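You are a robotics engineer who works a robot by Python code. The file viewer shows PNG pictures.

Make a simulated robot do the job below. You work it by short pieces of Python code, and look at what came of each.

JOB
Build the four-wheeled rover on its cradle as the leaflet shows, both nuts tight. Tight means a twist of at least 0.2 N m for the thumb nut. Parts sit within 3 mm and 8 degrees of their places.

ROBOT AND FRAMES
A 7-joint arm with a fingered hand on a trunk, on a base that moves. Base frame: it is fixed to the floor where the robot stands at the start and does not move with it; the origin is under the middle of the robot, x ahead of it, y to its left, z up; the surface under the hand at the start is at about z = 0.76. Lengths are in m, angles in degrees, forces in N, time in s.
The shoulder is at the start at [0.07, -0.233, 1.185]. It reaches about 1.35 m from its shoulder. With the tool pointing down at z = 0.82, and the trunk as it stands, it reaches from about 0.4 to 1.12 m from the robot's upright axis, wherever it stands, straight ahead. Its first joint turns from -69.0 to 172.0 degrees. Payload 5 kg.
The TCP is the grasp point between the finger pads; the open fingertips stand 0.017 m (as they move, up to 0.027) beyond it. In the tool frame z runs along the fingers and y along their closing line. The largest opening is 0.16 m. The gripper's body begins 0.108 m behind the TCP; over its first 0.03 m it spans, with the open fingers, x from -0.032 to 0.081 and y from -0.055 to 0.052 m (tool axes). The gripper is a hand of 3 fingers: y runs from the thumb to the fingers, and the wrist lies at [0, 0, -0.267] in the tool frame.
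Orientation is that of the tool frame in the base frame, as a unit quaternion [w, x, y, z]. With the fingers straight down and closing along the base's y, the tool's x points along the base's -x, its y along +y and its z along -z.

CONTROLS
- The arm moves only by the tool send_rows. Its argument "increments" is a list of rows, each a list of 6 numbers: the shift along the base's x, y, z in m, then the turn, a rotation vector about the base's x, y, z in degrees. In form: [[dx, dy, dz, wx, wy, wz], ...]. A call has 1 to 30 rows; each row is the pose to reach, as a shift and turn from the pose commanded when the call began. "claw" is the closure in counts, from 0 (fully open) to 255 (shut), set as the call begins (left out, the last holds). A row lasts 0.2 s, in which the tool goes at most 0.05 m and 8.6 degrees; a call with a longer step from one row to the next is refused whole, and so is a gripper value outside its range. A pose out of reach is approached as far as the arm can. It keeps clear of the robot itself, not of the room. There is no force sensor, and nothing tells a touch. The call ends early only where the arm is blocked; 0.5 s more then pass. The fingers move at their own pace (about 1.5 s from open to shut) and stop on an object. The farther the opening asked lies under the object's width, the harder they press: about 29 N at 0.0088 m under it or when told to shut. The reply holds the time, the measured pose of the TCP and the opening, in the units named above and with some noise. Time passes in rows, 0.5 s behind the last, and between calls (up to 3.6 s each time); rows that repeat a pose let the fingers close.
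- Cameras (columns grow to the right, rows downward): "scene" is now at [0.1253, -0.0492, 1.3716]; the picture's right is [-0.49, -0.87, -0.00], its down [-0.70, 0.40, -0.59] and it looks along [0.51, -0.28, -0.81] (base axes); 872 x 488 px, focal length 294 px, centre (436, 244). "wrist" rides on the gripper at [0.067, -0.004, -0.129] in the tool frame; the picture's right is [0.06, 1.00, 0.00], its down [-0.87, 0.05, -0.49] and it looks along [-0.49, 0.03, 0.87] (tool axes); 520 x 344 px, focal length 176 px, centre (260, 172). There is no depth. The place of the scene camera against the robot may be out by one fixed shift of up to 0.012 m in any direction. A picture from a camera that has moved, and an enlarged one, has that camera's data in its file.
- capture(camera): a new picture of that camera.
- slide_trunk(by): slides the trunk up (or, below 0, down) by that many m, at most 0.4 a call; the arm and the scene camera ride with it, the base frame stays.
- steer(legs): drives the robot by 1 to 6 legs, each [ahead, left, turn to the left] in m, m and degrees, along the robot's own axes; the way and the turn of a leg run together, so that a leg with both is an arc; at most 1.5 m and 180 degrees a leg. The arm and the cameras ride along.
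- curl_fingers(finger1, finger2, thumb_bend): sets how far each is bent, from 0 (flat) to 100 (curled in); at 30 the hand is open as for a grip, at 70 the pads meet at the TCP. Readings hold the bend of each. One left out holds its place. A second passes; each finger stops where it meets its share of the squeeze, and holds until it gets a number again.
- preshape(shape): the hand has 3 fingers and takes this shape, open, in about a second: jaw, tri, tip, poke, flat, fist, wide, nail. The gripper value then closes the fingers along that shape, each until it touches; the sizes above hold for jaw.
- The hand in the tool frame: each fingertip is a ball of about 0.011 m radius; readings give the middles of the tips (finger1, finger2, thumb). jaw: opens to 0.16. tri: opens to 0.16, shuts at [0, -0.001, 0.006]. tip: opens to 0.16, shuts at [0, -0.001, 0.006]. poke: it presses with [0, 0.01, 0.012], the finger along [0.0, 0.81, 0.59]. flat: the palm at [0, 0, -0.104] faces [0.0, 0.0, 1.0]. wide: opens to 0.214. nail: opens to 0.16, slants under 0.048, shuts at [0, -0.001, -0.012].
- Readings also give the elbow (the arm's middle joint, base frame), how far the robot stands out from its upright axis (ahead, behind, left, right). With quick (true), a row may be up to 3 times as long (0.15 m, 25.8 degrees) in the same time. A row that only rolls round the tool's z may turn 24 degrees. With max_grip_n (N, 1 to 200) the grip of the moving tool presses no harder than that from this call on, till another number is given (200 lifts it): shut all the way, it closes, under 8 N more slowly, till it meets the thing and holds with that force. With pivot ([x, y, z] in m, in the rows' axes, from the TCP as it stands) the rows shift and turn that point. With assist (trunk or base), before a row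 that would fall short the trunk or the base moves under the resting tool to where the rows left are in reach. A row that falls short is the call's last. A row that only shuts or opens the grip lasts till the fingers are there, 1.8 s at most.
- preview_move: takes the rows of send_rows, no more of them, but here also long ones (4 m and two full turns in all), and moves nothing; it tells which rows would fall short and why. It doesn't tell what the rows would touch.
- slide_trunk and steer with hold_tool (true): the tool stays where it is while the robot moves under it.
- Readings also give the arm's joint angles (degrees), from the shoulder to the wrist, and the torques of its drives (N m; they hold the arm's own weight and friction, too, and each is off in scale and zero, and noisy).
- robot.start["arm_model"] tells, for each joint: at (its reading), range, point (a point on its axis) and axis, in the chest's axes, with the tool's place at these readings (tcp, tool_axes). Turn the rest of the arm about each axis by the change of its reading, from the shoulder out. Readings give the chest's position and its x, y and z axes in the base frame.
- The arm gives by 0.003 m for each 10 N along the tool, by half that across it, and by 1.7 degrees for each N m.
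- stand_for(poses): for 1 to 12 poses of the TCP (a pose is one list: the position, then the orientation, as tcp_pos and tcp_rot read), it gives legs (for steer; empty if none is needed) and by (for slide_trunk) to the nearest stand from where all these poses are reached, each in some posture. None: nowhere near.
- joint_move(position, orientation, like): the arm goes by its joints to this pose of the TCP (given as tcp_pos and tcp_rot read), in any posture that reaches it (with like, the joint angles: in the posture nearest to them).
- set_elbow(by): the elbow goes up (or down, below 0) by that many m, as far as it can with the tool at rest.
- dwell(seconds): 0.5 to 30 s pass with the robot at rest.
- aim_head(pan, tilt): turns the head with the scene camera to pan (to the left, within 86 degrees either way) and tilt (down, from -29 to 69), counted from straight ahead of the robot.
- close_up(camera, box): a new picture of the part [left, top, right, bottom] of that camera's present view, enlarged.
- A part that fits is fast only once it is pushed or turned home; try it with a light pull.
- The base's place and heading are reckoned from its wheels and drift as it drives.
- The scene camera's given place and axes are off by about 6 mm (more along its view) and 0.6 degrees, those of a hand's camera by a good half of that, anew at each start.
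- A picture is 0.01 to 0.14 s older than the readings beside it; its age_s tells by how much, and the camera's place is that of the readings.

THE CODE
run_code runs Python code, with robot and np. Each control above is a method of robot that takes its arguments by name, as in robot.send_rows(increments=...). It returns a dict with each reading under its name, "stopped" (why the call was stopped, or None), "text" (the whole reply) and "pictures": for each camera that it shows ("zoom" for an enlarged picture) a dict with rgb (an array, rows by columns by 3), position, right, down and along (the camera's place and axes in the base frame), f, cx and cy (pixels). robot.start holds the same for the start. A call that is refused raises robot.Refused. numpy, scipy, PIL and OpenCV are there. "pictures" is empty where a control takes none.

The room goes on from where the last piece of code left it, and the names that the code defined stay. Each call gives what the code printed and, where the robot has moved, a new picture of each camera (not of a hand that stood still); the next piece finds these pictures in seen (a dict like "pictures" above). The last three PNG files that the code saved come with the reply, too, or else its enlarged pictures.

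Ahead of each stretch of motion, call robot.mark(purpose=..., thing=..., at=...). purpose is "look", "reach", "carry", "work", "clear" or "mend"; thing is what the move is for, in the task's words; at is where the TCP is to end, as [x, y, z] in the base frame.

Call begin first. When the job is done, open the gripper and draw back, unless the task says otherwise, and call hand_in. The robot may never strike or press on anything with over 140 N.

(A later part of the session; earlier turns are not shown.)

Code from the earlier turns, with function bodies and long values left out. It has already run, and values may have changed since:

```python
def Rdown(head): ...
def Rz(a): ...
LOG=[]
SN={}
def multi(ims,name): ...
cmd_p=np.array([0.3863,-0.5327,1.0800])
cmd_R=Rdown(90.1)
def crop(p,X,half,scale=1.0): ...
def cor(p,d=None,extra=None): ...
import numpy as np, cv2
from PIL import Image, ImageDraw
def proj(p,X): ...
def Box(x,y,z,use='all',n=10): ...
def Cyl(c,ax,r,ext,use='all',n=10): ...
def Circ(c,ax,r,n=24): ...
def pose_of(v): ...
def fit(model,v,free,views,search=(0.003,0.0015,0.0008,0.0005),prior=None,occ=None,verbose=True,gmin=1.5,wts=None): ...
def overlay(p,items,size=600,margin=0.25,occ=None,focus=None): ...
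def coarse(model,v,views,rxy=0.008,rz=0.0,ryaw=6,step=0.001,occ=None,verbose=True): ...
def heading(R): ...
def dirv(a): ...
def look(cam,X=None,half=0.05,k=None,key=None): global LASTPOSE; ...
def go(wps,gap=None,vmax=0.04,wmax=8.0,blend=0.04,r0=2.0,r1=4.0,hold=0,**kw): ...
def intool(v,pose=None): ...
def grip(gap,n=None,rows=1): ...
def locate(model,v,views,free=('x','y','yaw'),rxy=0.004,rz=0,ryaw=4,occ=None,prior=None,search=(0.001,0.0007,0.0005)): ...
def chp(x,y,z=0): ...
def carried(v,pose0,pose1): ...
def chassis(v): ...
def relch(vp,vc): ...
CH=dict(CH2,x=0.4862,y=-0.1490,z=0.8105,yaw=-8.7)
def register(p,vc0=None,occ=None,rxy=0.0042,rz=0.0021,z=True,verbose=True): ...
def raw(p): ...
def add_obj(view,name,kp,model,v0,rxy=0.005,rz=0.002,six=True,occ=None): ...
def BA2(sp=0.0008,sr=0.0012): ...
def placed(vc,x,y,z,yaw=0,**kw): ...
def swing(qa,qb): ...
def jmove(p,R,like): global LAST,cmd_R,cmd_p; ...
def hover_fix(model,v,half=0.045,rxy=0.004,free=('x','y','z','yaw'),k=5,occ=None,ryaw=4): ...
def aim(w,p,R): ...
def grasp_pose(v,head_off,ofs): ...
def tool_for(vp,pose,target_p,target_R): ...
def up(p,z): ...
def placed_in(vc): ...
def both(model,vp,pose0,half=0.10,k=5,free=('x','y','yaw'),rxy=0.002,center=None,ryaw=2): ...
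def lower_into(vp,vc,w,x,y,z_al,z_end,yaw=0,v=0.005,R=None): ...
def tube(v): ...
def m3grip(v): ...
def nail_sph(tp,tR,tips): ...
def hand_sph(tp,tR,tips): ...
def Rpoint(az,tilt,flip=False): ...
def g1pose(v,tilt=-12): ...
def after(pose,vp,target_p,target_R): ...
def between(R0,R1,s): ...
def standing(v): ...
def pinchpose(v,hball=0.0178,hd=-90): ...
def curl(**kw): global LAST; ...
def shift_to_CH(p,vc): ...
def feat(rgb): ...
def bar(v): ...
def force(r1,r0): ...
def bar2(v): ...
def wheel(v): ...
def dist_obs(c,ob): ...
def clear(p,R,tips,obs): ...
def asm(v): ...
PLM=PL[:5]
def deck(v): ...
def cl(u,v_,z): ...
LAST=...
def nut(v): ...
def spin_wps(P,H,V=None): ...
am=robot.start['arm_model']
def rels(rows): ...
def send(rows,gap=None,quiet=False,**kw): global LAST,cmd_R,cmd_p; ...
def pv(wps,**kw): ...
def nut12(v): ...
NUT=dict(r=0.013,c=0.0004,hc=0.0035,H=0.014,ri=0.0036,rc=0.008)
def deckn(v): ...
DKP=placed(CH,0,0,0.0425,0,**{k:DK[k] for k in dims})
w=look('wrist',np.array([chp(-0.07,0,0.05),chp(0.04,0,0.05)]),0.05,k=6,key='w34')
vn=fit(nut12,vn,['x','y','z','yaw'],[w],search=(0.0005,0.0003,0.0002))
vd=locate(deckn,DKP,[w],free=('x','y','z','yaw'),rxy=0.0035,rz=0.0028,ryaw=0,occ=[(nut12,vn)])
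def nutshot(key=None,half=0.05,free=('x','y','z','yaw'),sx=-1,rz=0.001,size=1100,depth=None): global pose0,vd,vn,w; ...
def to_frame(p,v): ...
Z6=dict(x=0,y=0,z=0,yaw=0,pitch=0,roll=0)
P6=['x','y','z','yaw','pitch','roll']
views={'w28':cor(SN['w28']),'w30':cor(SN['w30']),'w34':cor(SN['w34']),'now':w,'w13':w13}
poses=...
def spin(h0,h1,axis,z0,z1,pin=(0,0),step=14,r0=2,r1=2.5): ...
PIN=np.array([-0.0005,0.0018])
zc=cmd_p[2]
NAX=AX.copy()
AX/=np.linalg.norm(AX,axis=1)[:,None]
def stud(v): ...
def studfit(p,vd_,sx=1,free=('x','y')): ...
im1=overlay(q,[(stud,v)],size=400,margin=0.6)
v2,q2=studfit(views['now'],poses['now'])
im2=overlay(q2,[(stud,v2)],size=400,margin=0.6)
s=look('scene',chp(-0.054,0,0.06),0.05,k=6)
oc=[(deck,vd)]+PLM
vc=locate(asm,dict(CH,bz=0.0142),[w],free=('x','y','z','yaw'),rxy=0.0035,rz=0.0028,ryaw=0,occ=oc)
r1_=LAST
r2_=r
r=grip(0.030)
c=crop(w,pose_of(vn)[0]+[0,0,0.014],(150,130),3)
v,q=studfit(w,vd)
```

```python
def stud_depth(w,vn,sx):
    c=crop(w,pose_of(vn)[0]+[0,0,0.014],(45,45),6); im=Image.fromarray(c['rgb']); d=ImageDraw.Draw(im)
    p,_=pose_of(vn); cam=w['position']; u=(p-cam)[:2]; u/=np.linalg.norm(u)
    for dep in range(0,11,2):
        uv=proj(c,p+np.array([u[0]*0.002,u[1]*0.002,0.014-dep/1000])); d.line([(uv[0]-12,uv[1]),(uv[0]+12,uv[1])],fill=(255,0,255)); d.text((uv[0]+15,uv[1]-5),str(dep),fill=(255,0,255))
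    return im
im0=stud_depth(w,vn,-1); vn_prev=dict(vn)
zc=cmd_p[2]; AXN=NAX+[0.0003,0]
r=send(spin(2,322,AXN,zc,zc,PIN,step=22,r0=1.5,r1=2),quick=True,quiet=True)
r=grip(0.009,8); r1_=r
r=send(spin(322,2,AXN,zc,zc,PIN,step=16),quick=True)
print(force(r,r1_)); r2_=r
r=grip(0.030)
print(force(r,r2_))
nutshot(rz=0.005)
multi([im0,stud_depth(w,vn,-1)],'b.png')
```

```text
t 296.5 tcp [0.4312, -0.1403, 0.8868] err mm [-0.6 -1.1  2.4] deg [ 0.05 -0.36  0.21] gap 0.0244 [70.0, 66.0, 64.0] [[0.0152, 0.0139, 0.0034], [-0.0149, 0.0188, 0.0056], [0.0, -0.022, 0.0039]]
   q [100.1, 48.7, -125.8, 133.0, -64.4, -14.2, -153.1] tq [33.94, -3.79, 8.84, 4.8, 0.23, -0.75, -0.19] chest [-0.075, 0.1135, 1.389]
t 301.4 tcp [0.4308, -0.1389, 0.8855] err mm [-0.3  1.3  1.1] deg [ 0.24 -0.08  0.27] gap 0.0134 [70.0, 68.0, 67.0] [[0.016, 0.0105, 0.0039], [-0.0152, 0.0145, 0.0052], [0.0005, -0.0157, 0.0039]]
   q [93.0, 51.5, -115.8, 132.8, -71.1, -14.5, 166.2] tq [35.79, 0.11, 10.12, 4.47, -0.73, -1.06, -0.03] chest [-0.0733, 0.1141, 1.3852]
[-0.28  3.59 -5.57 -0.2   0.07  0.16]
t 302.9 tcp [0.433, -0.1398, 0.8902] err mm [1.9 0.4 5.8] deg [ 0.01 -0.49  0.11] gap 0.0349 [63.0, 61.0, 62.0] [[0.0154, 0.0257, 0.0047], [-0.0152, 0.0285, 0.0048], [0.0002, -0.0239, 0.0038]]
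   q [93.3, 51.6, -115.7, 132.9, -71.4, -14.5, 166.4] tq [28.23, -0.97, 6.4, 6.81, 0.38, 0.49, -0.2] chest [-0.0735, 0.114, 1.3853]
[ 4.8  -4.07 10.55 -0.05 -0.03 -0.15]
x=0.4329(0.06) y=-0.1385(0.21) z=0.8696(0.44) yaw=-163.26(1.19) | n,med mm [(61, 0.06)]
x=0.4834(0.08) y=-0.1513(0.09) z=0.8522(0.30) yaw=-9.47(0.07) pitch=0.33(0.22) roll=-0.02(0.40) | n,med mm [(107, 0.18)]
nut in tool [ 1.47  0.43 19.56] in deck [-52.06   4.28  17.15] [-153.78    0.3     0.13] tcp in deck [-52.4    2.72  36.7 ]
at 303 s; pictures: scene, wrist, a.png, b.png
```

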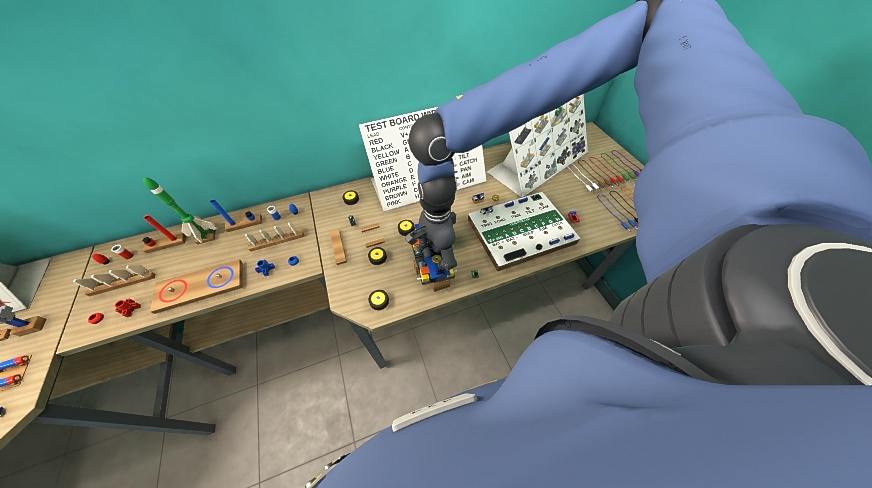

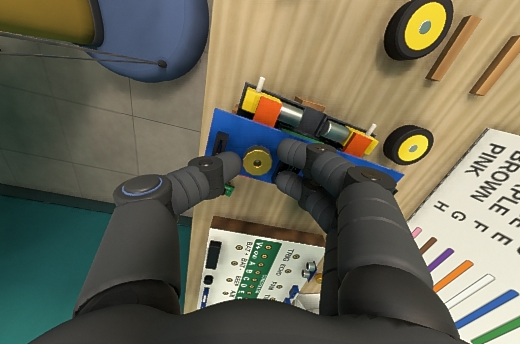

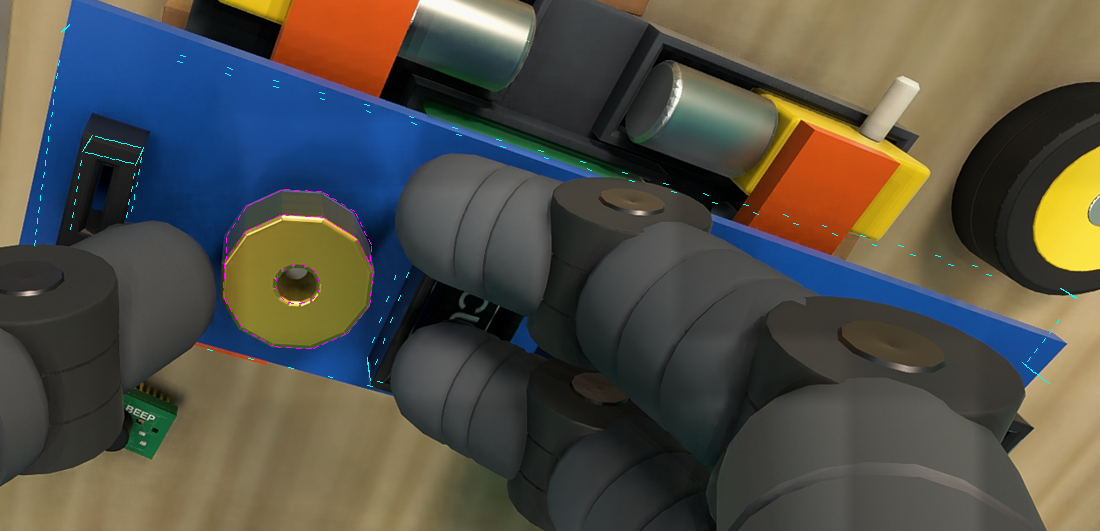

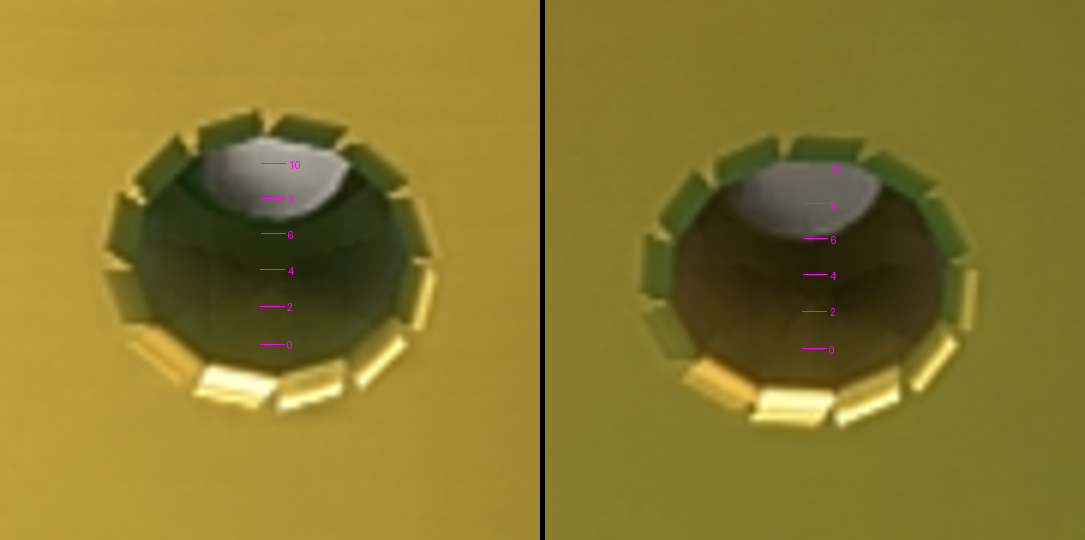

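```python
w=look('wrist',np.array([chp(-0.08,0,0.03),chp(0.08,0,0.03)]),0.07,k=6,key='w35')
v=coarse(deck,dict(DKP,z=DKP['z']+0.004,yaw=-14),[w],rxy=0.01,rz=0.004,ryaw=4,step=0.001,occ=[(nut12,vn)])
vd=fit(deck,v,P6,[w],search=(0.002,0.0015,0.001,0.0007),occ=[(nut12,vn)],prior=dict(roll=3,pitch=3))
print(relch(vn,vd))
overlay(w,[(deck,vd),(nut12,vn)],size=1400,margin=0.3).save('a.png')
s=look('scene',chp(0,0,0.02),0.12,k=6,key='s35')
overlay(s,[(deck,vd),(chassis,CH)],size=1300,margin=0.2).save('b.png')
for r_ in LOG[-6:]: print(r_['clock'],r_['tcp_pos'],r_['joint torques'],r_['finger_gap'],r_['chest position'])
```

```text
coarse [-3. -3. -3.] 0.0 4.94
x=0.4832(0.07) y=-0.1514(0.10) z=0.8581(0.36) yaw=-14.44(0.06) pitch=3.15(0.28) roll=0.71(0.66) | n,med mm [(154, 0.09)]
(array([-52.52,   0.03,   8.65]), array([-148.75,    2.32,    2.24]))
289.7 [0.4322, -0.14, 0.8848] [35.69, -0.6, 11.71, 6.62, 0.24, -0.36, -0.18] 0.015 [-0.0742, 0.1132, 1.3829]
291.2 [0.4309, -0.1394, 0.8861] [34.89, -1.28, 10.94, 6.2, 0.06, -0.19, -0.23] 0.0325 [-0.0746, 0.1133, 1.383]
295.6 [0.4316, -0.1389, 0.8878] [34.45, -3.23, 9.65, 4.5, 0.52, -0.92, -0.21] 0.0288 [-0.0751, 0.1134, 1.389]
296.5 [0.4312, -0.1403, 0.8868] [33.94, -3.79, 8.84, 4.8, 0.23, -0.75, -0.19] 0.0244 [-0.075, 0.1135, 1.389]
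301.4 [0.4308, -0.1389, 0.8855] [35.79, 0.11, 10.12, 4.47, -0.73, -1.06, -0.03] 0.0134 [-0.0733, 0.1141, 1.3852]
302.9 [0.433, -0.1398, 0.8902] [28.23, -0.97, 6.4, 6.81, 0.38, 0.49, -0.2] 0.0349 [-0.0735, 0.114, 1.3853]
at 303 s; pictures: a.png, b.png
```

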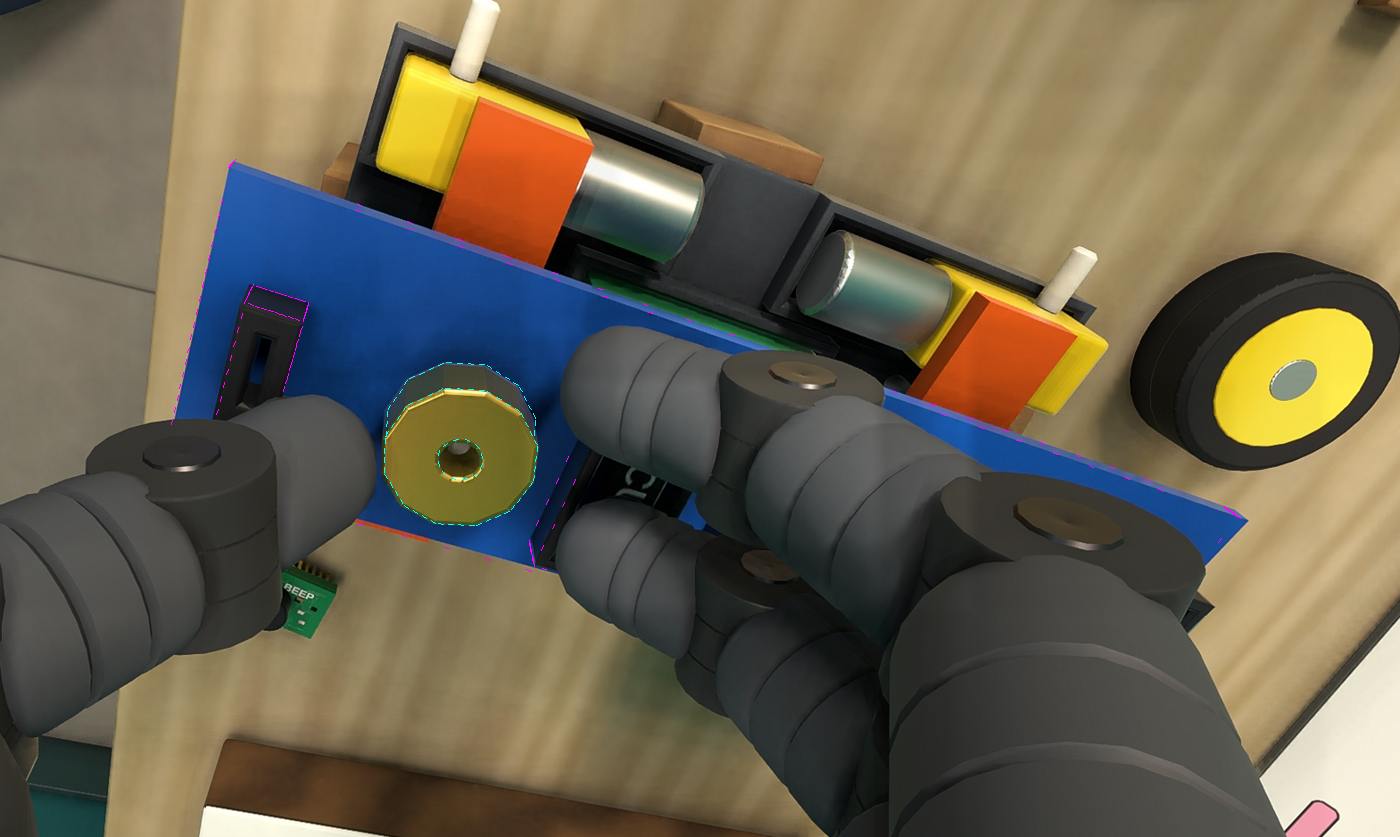

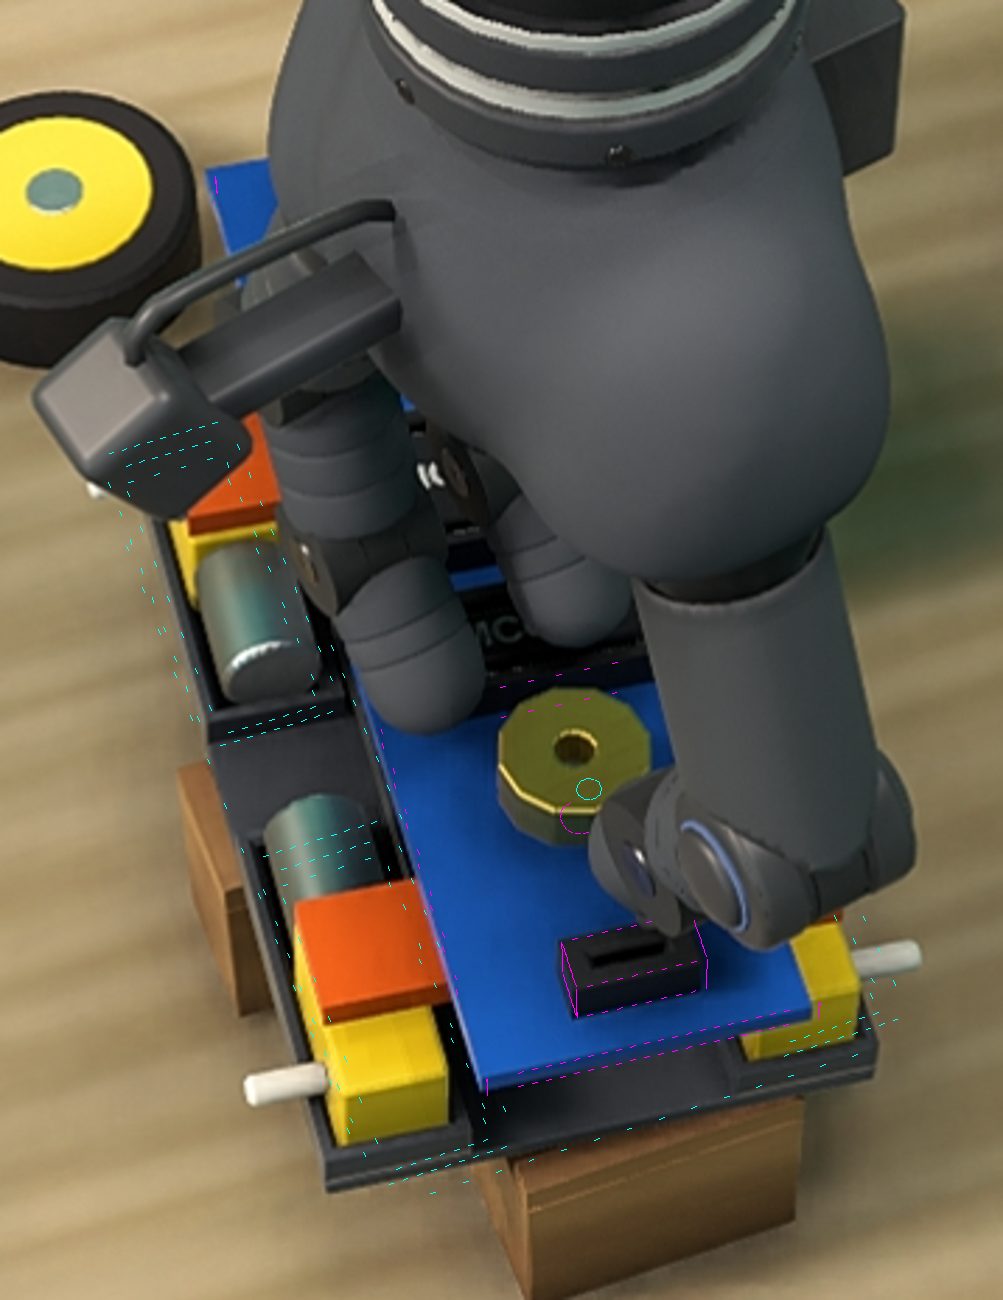

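```python
robot.mark(purpose='mend',thing='rover out of its cradle',at=[float(x) for x in chp(-0.02,0,0.13)])
wps=spin_wps([cmd_p,up(cmd_p,0.91),chp(-0.02,0,0.135)],[2,2,78],[0.012,None])
r=go(wps,vmax=0.02,blend=0.008,r0=1,r1=3)
w=look('wrist',np.array([chp(-0.08,0,0.03),chp(0.08,0,0.03)]),0.07,k=6,key='w36')
v=coarse(deck,vd,[w],rxy=0.006,rz=0.004,ryaw=4,step=0.001,occ=[(nut12,vn)])
vd=fit(deck,v,P6,[w],search=(0.002,0.0015,0.001,0.0007),occ=[(nut12,vn)],prior=dict(roll=3,pitch=3))
overlay(w,[(deck,vd)],size=1300,margin=0.3).save('a.png')
s=look('scene',chp(0,0,0.02),0.12,k=6,key='s36')
overlay(s,[(deck,vd)],size=1300,margin=0.2).save('b.png')
```

```text
t 306.2 tcp [0.4667, -0.1473, 0.9464] err mm [ 0.7 -1.4 -0.1] deg [ 0.2  -0.25  0.29] gap 0.0301 [63.0, 62.0, 63.0] [[0.0151, 0.0242, 0.0062], [-0.0153, 0.0263, 0.0065], [-0.0004, -0.0269, 0.0049]]
   q [99.3, 52.1, -114.2, 131.7, -73.6, -7.2, 89.1] tq [36.79, -3.93, 12.38, 4.71, 0.16, -0.16, -0.08] chest [-0.0736, 0.1135, 1.3885]
coarse [1. 1. 1.] 0.0 5.23
x=0.4848(0.03) y=-0.1505(0.05) z=0.8584(0.10) yaw=-14.50(0.02) pitch=2.84(0.08) roll=2.91(0.28) | n,med mm [(383, 0.04)]
at 306 s; pictures: scene, wrist, a.png, b.png
```

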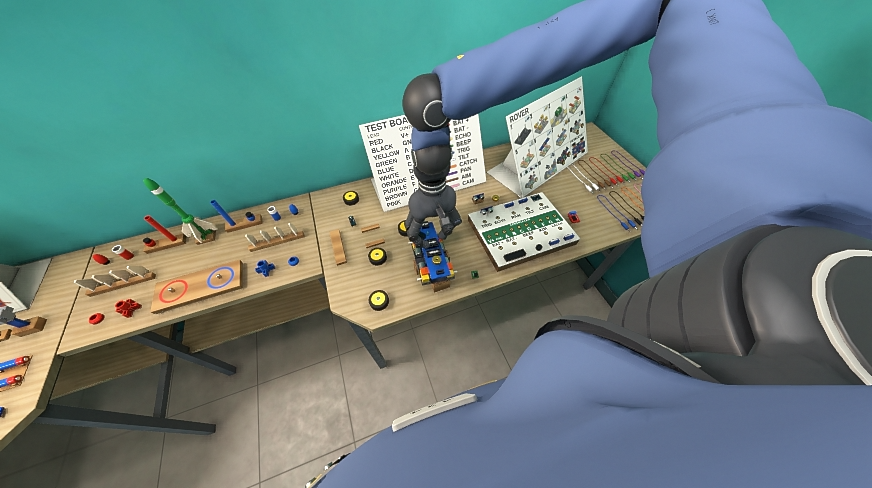

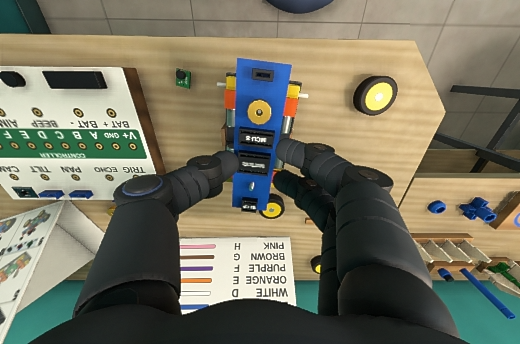

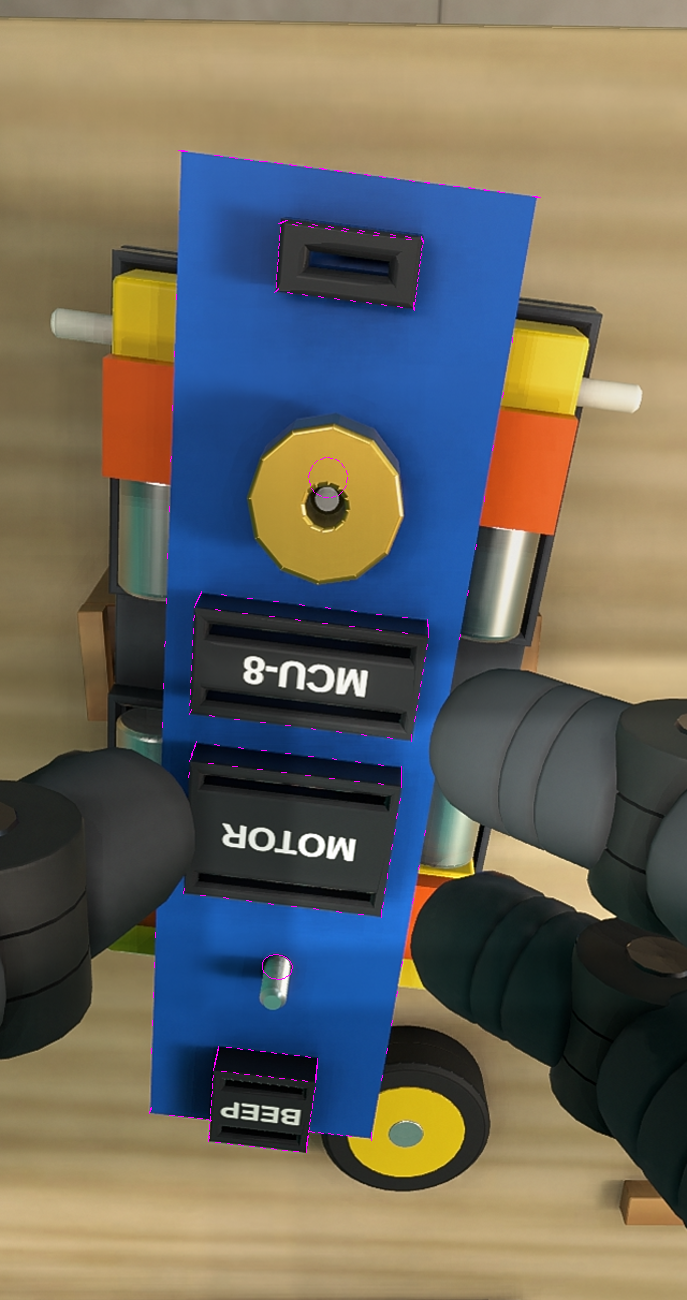

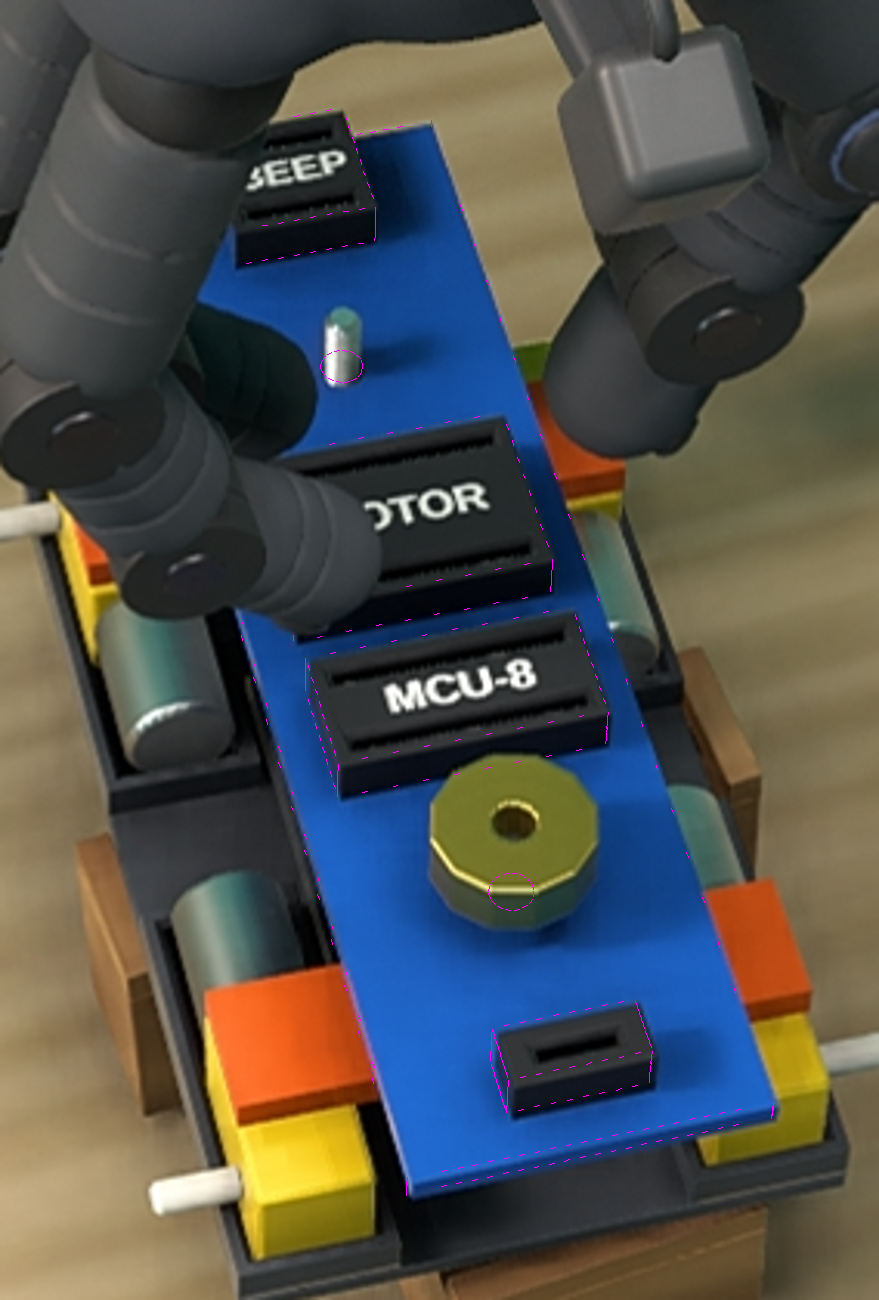

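```python
s36=cor(SN['s36']); w36=cor(SN['w36'])
sd=fit(deck,vd,P6,[s36],search=(0.002,0.001,0.0007),prior=dict(roll=0.3,pitch=0.3,z=0.001))
qs=[to_frame(w36,vd),to_frame(s36,sd)]
v=dict(Z6,**NUT); v.update(x=-0.054,z=0.009,yaw=1)
v=coarse(nut12,v,qs,rxy=0.001,rz=0.002,ryaw=14,step=0.0005); v=fit(nut12,v,['x','y','z','yaw'],qs,search=(0.0007,0.0005,0.0003))
def stop_(v): return [Circ((0,0,0),2,0.002,20)]
st=fit(stop_,dict(Z6,x=v['x'],y=v['y'],z=0.0167),['x','y'],qs[:1],search=(0.0005,0.0003))
multi([overlay(q,[(nut12,v),(stop_,st)],size=600,margin=0.2) for q in qs],'a.png')
# cradle, from an earlier picture with the chassis seated
def cradle(v):
    o=[]
    for sy in (1,-1): o.append(Box((-v['a'],v['a']),sorted((sy*v['yi_'],sy*v['yo'])),(-0.05,v['top']),n=8))
    for sx in (1,-1): o.append(Box(sorted((sx*v['xi_'],sx*v['xo'])),(-v['b'],v['b']),(-0.05,v['top']),n=8))
    return o
CR=dict(CH,pitch=0,roll=0,a=0.02,yi_=0.0505,yo=0.058,xi_=0.0835,xo=0.0915,b=0.025,top=-0.002)
s22=cor(SN['s22']); s33=cor(SN['s33'])
qs2=[]
for k in ('w30','w34','s22','s33'):
    q=cor(SN[k]); oc=PLM+([(deck,poses[k])] if k in poses else [(deck,DKP)] if k=='s33' else [])
    vc_=locate(asm,dict(CH,bz=0.0142),[q],free=('x','y','z','yaw') if k[0]=='w' else ('x','y','yaw'),rxy=0.0035,rz=0.0021 if k[0]=='w' else 0,ryaw=0,occ=oc)
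    qs2.append(to_frame(q,vc_))
occ0=[(asm,dict(CH,bz=0.0142,**Z6)),(deck,dict(DKP,**dict(Z6,z=0.042)))]
CR0=dict(CR,**Z6)
CR0=fit(cradle,CR0,['x','y','yaw','a','yi_','yo','xi_','xo','b','top'],qs2,search=(0.002,0.0012,0.0007),occ=occ0)
multi([overlay(q,[(cradle,CR0)],size=700,margin=0.1,occ=occ0) for q in qs2[:3]],'b.png')
```

```text
x=0.4838(0.51) y=-0.1504(0.28) z=0.8588(0.84) yaw=-14.35(0.05) pitch=2.66(0.13) roll=2.87(0.24) | n,med mm [(344, 0.14)]
coarse [0.5 0.5 0. ] 2.0 11.09
x=-0.0534(0.08) y=0.0005(0.05) z=0.0095(0.20) yaw=-0.07(1.00) | n,med mm [(71, 0.1), (83, 0.13)]
x=-0.0533(0.08) y=0.0006(0.08) | n,med mm [(20, 0.01)]
coarse [ 0.7 -0.7 -0.7] 0 5.03
x=0.4861(0.06) y=-0.1499(0.05) z=0.8110(0.15) yaw=-9.67(0.05) | n,med mm [(119, 0.13)]
coarse [ 0.  -0.7 -1.4] 0 4.3
x=0.4855(0.06) y=-0.1499(0.03) z=0.8098(0.19) yaw=-9.55(0.04) | n,med mm [(195, 0.13)]
coarse [0.7 0.  0. ] 0 4.43
x=0.4866(0.06) y=-0.1490(0.04) yaw=-9.15(0.04) | n,med mm [(430, 0.24)]
coarse [0. 0. 0.] 0 4.53
x=0.4855(0.08) y=-0.1490(0.05) yaw=-9.53(0.05) | n,med mm [(290, 0.25)]
x=0.0022(0.31) y=-0.0006(0.11) yaw=0.36(0.08) a=0.0206(0.28) yi_=0.0499(0.11) yo=0.0572(0.19) xi_=0.0860(0.32) xo=0.0923(0.32) b=0.0255(0.08) top=-0.0051(0.36) | n,med mm [(12, 0.2), (41, 0.22), (112, 0.24), (101, 0.3)]
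at 306 s; pictures: a.png, b.png
```

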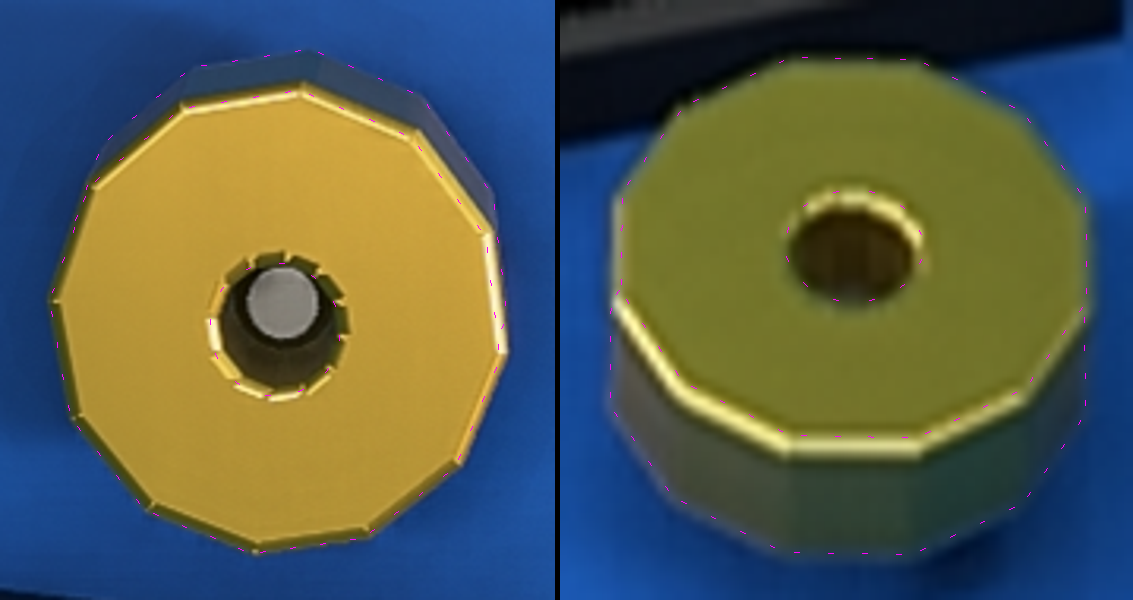

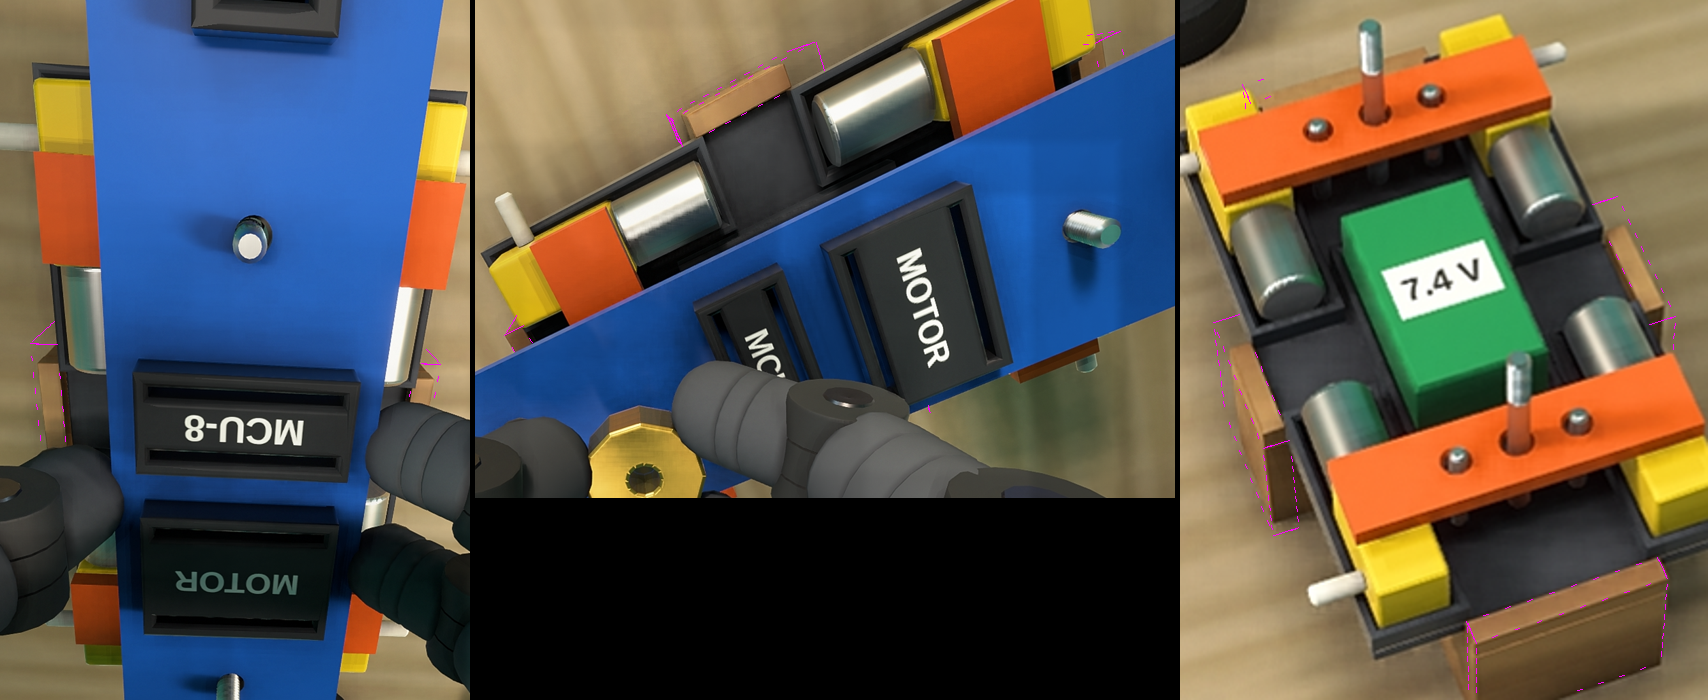

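```python
CR0=dict(CR,**Z6); CR0.update(a=0.015,yi_=0.0502,yo=0.0562,xi_=0.0835,xo=0.0895,b=0.025,top=-0.003)
CR0=fit(cradle,CR0,['x','y','yaw','a','yi_','yo','xi_','xo','b','top'],qs2,search=(0.0015,0.001,0.0007,0.0005),occ=occ0)
ims=[overlay(q,[(cradle,CR0)],size=600,margin=0.1,occ=occ0) for q in qs2[1:3]]
multi(ims,'b.png')
# present pose of the chassis and the cradle in w36, s36
def below(vd,h=0.042,**kw):
    p,R=pose_of(vd); q=p-R@np.array([0,0,h]); return dict(CH,bz=0.0142,x=q[0],y=q[1],z=q[2],yaw=vd['yaw'],pitch=vd['pitch'],roll=vd['roll'])
ims=[]
for q,vv in ((w36,vd),(s36,sd)):
    vc=fit(asm,below(vv),P6,[q],search=(0.001,0.0007,0.0005),occ=[(deck,vv)],prior=dict(roll=0.5,pitch=0.5,z=0.001))
    cr=dict(CR0,x=CH['x'],y=CH['y'],z=CH['z'],yaw=-9.2)
    oc=[(asm,vc),(deck,vv)]
    cr=coarse(cradle,cr,[q],rxy=0.003,ryaw=0,step=0.0005,occ=oc); cr=fit(cradle,cr,['x','y']+(['yaw'] if q is s36 else []),[q],search=(0.0008,0.0005),occ=oc)
    print(relch(vc,cr),relch(vv,vc))
    ims.append(overlay(q,[(cradle,cr),(asm,vc)],size=900,margin=0.1,occ=[(deck,vv)]))
multi(ims,'a.png')
```

```text
x=-0.0002(0.13) y=-0.0003(0.06) yaw=0.06(0.04) a=0.0147(0.10) yi_=0.0498(0.07) yo=0.0557(0.06) xi_=0.0830(0.15) xo=0.0896(0.15) b=0.0248(0.09) top=-0.0038(0.24) | n,med mm [(30, 0.08), (77, 0.11), (102, 0.23), (136, 0.23)]
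x=0.4834(0.06) y=-0.1478(0.08) z=0.8166(0.17) yaw=-14.43(0.07) pitch=3.12(0.15) roll=3.02(0.16) | n,med mm [(136, 0.07)]
coarse [ 2.  -0.5  0. ] 0 3.39
x=0.4875(0.11) y=-0.1496(0.09) | n,med mm [(34, 0.12)]
(array([-4.27,  1.16,  5.06]), array([-5.23,  3.12,  3.02])) (array([-0.24, -0.07, 41.96]), array([-0.06, -0.28, -0.11]))
x=0.4828(0.37) y=-0.1481(0.21) z=0.8162(0.64) yaw=-14.50(0.05) pitch=2.91(0.15) roll=2.98(0.16) | n,med mm [(310, 0.24)]
coarse [-0.5  0.   0. ] 0 3.38
x=0.4852(0.11) y=-0.1492(0.08) yaw=-9.38(0.08) | n,med mm [(131, 0.24)]
(array([-2.58,  0.68,  4.66]), array([-5.12,  2.91,  2.98])) (array([-0.62,  0.25, 42.67]), array([ 0.16, -0.24, -0.12]))
at 306 s; pictures: b.png, a.png
```

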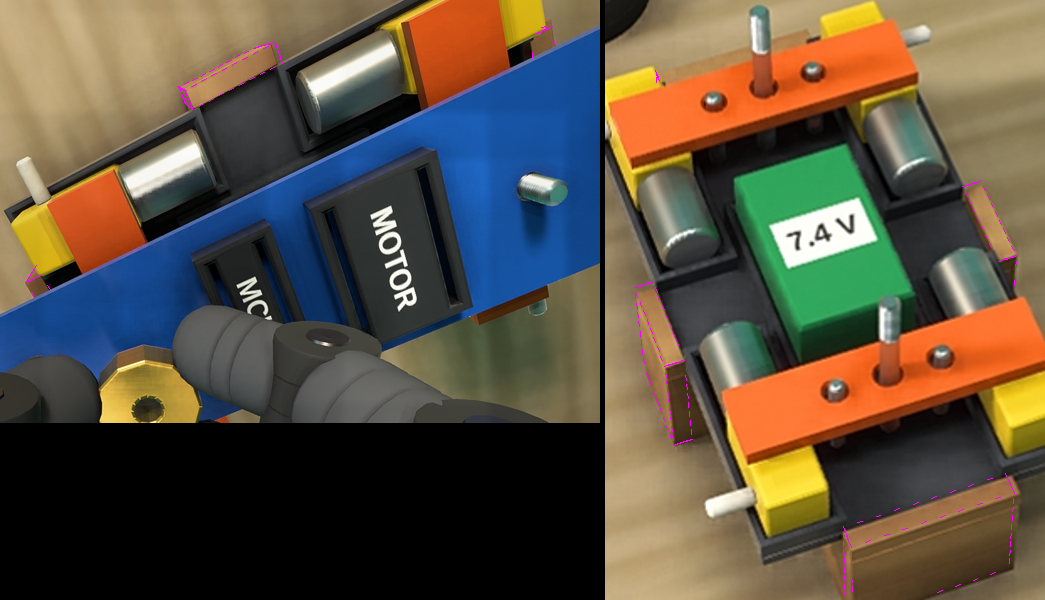

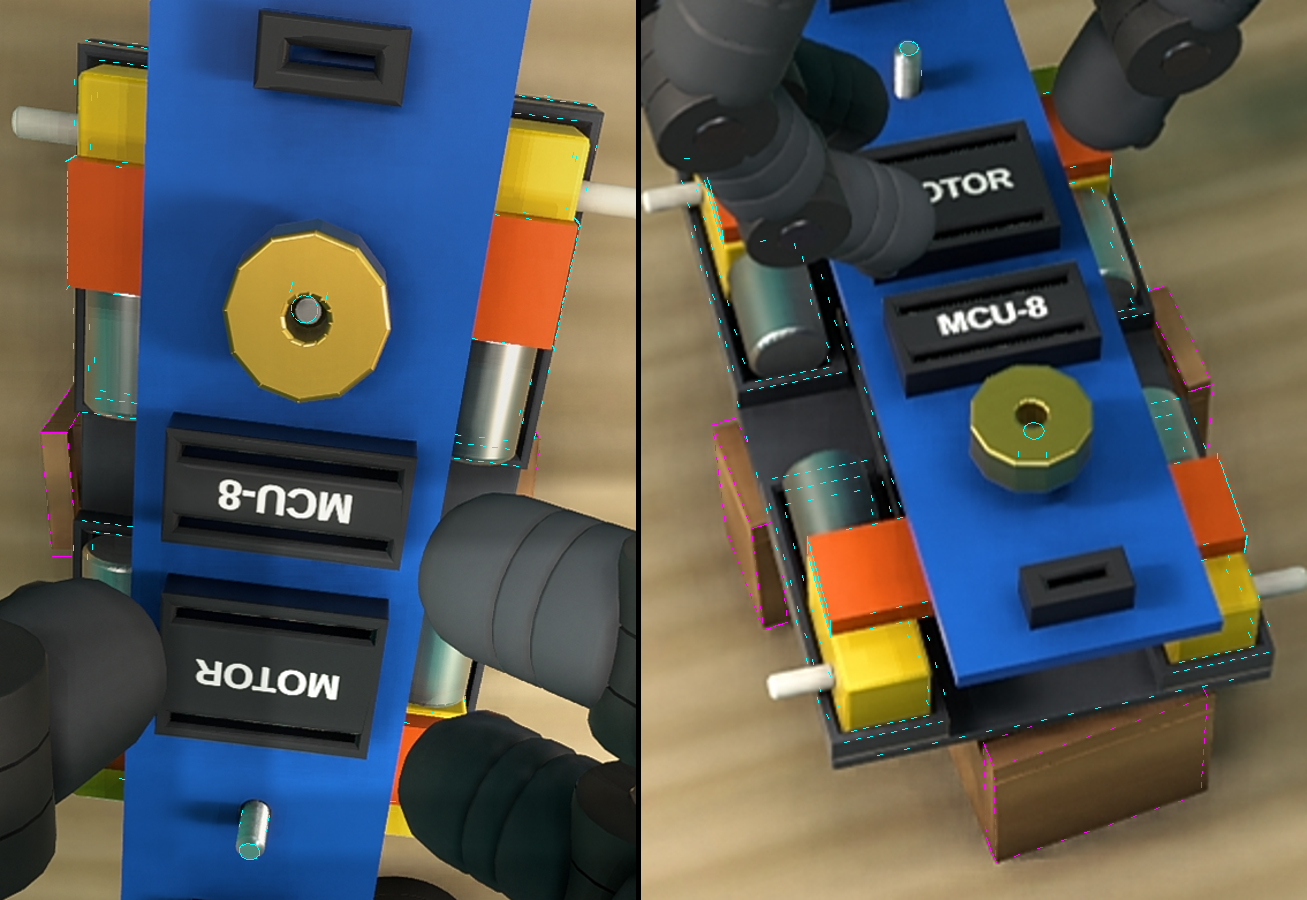

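```python
pd_,Rd=pose_of(vd)
R=Rd@Rz(90)@Rdown(0); p=pd_+Rd@np.array([0.0,0.0005,0.0074])
tp,tR=aim(w36,p,R); print(tp-cmd_p,tp,heading(tR))
robot.mark(purpose='mend',thing='rover out of its cradle',at=[float(x) for x in tp])
r0_=LAST
r=go([(tp-tR[:,2]*0.04,tR,0.012),(tp,tR,0.012)],gap=0.072,blend=0.01,r0=1.5,r1=3)
print(force(r,r0_)); r0_=r
r=grip(0.0,10); print(force(r,r0_))
w=look('wrist',np.array([chp(-0.07,0,0.05),chp(0.06,0,0.04)]),0.065,k=6)
vd=locate(deck,vd,[w],free=P6,rxy=0.003,rz=0.002,ryaw=2,occ=[(nut12,vn)])
print(intool(vd,w['tool'])[0]*1000)
vc=fit(asm,below(vd),P6,[w],search=(0.001,0.0007,0.0005),occ=[(deck,vd)],prior=dict(roll=0.5,pitch=0.5,z=0.001))
cr=dict(CR0,x=CH['x'],y=CH['y'],z=CH['z'],yaw=-9.3); oc=[(asm,vc),(deck,vd)]
cr=coarse(cradle,cr,[w],rxy=0.003,ryaw=0,step=0.0005,occ=oc); cr=fit(cradle,cr,['x','y'],[w],search=(0.0008,0.0005),occ=oc)
print(relch(vc,cr),relch(vd,vc))
overlay(w,[(deck,vd),(cradle,cr),(asm,vc)],size=1100,margin=0.1).save('a.png')
```

```text
[ 0.0193 -0.006  -0.0801] [ 0.4852 -0.1519  0.8664] 75.25443228084762
t 308.7 tcp [0.4843, -0.1509, 0.8659] err mm [-0.9  1.  -0.5] deg [-0.16 -0.04  0.18] gap 0.0712 [52.0, 52.0, 52.0] [[0.0153, 0.0472, 0.0053], [-0.0149, 0.046, 0.0073], [-0.0004, -0.048, 0.0048]]
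   q [94.1, 52.3, -117.1, 124.3, -66.5, -8.0, 83.3] tq [38.54, -1.87, 12.87, 5.76, 0.19, -0.07, -0.16] chest [-0.0741, 0.1128, 1.3782]
[ 1.05  0.44 -3.12 -0.18  0.22 -0.05]
t 310.0 tcp [0.4844, -0.1508, 0.8657] err mm [-0.8  1.1 -0.7] deg [-0.16 -0.04  0.18] gap 0.052 [57.0, 57.0, 57.0] [[0.0152, 0.0365, 0.006], [-0.0146, 0.0371, 0.0058], [-0.0004, -0.0374, 0.004]]
   q [94.1, 52.3, -117.2, 124.3, -66.5, -8.0, 83.3] tq [38.26, -1.61, 12.73, 5.84, 0.45, -0.2, -0.21] chest [-0.074, 0.1128, 1.3782]
[-0.27 -0.5   1.2  -0.04  0.1  -0.04]
coarse [-0.2 -0.2  0.8] 0.0 5.5
x=0.4847(0.02) y=-0.1510(0.03) z=0.8597(0.05) yaw=-14.61(0.02) pitch=2.83(0.05) roll=2.67(0.19) | n,med mm [(324, 0.04)]
[-0.1539 -0.3399  7.5552]
x=0.4830(0.05) y=-0.1492(0.05) z=0.8173(0.11) yaw=-14.71(0.04) pitch=3.10(0.10) roll=2.14(0.10) | n,med mm [(142, 0.09)]
coarse [ 2.  -1.5  0. ] 0 3.8
x=0.4875(0.10) y=-0.1507(0.10) | n,med mm [(23, 0.07)]
(array([-4.67,  0.71,  5.8 ]), array([-5.41,  3.1 ,  2.14])) (array([-0.23,  0.29, 42.43]), array([ 0.11, -0.26,  0.52]))
at 310 s; pictures: scene, wrist, a.png
```

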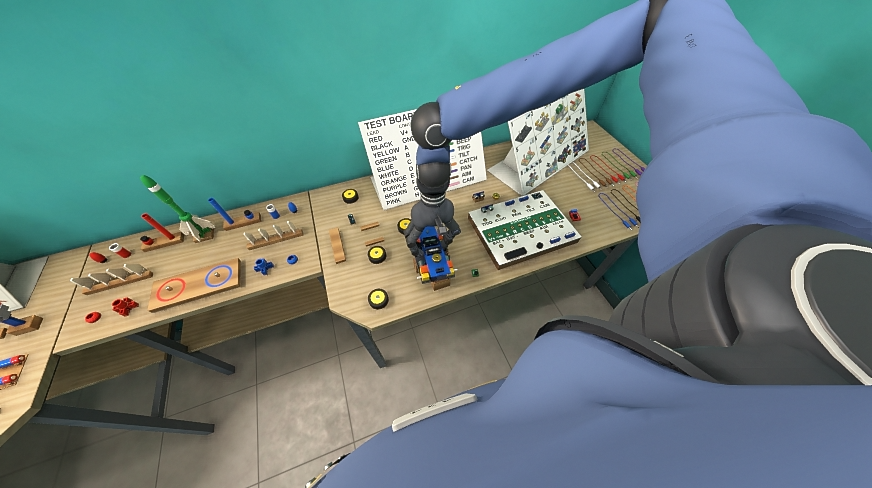

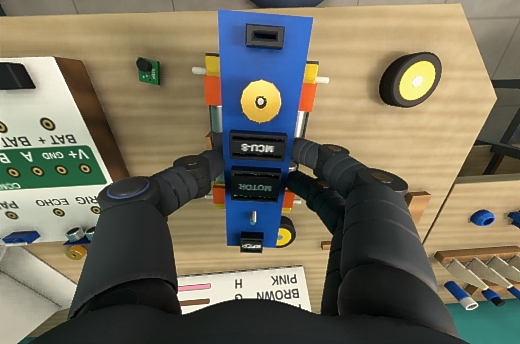

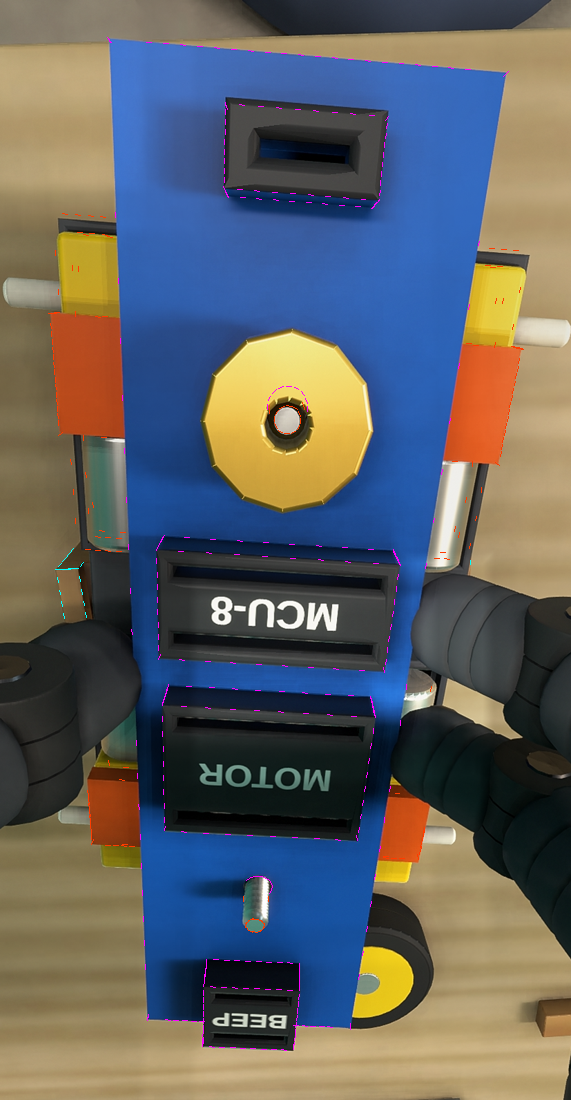

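```python
pc,Rc=pose_of(vc); piv=pc+Rc@np.array([0,0,-0.008]); piv_c=piv+(cmd_p-w['tool'][0])
d=Rz(-9.3)@np.array([0.0045,-0.0016,0]); dR=Rz(5.6)
tp=piv_c+d+dR@(cmd_p-piv_c); tR=dR@cmd_R
r0_=LAST; pose0=w['tool']
r=go([(tp,tR)],vmax=0.0012,wmax=1.2,r0=1,r1=1.5)
print(force(r,r0_))
def rovshot():
    global w,vd,vc,cr,pose0
    w=look('wrist',np.array([chp(-0.07,0,0.05),chp(0.06,0,0.04)]),0.065,k=6)
    vd=locate(deck,carried(vd,pose0,w['tool']),[w],free=P6,rxy=0.003,rz=0.002,ryaw=2); pose0=w['tool']
    print(intool(vd,w['tool'])[0]*1000)
    s=look('scene',chp(0,0,0.02),0.12,k=6)
    sd=locate(deck,vd,[s],free=('x','y','yaw'),rxy=0.003,ryaw=0)
    best=None
    v=coarse(asm,below(sd),[s],rxy=0.002,rz=0.004,ryaw=2,step=0.001,occ=[(deck,sd)]+[])
    vc=fit(asm,v,P6,[s],search=(0.002,0.001,0.0007),occ=[(deck,sd)],prior=dict(z=0.002))
    cr=dict(CR0,x=CH['x'],y=CH['y'],z=CH['z'],yaw=-9.3); oc=[(asm,vc),(deck,sd)]
    cr=coarse(cradle,cr,[s],rxy=0.003,ryaw=0,step=0.0005,occ=oc); cr=fit(cradle,cr,['x','y'],[s],search=(0.0008,0.0005),occ=oc)
    print('chassis in cradle',*relch(vc,cr),'deck in cradle',*relch(sd,cr))
    multi([overlay(w,[(deck,vd)],size=1100,margin=0.1),overlay(s,[(cradle,cr),(asm,vc)],size=1100,margin=0.1,occ=[(deck,sd)])],'a.png')
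rovshot()
```

```text
t 311.7 tcp [0.4884, -0.1546, 0.8662] err mm [-1.2 -0.6 -0.2] deg [-0.01  0.25 -0.11] gap 0.0509 [57.0, 57.0, 57.0] [[0.0155, 0.0371, 0.0064], [-0.0157, 0.0367, 0.0056], [-0.0004, -0.0374, 0.004]]
   q [94.2, 52.2, -117.1, 123.5, -66.6, -7.2, 77.5] tq [39.74, -1.13, 13.79, 4.74, 0.05, -0.72, -0.16] chest [-0.0744, 0.1129, 1.3782]
[-1.51  1.7  -2.3   0.05 -0.01  0.04]
coarse [-0.2  0.5  0.1] -2.0 3.92
x=0.4886(0.02) y=-0.1526(0.04) z=0.8589(0.05) yaw=-10.36(0.03) pitch=2.37(0.05) roll=1.98(0.21) | n,med mm [(325, 0.05)]
[ 0.1542 -0.0255  7.4743]
coarse [-0.9  1.2  0. ] 0 4.87
x=0.4876(0.06) y=-0.1511(0.06) yaw=-10.32(0.05) | n,med mm [(316, 0.13)]
coarse [-1.  0.  0.] 0.0 4.08
x=0.4854(0.45) y=-0.1502(0.30) z=0.8148(0.83) yaw=-11.06(0.08) pitch=2.82(0.17) roll=1.45(0.21) | n,med mm [(216, 0.14)]
coarse [-0.5  0.   0. ] 0 3.28
x=0.4853(0.10) y=-0.1491(0.07) | n,med mm [(129, 0.15)]
chassis in cradle [ 0.27 -1.09  3.25] [-1.76  2.82  1.45] deck in cradle [ 2.56 -1.65 47.36] [-1.02  2.37  1.98]
at 312 s; pictures: scene, wrist, a.png
```

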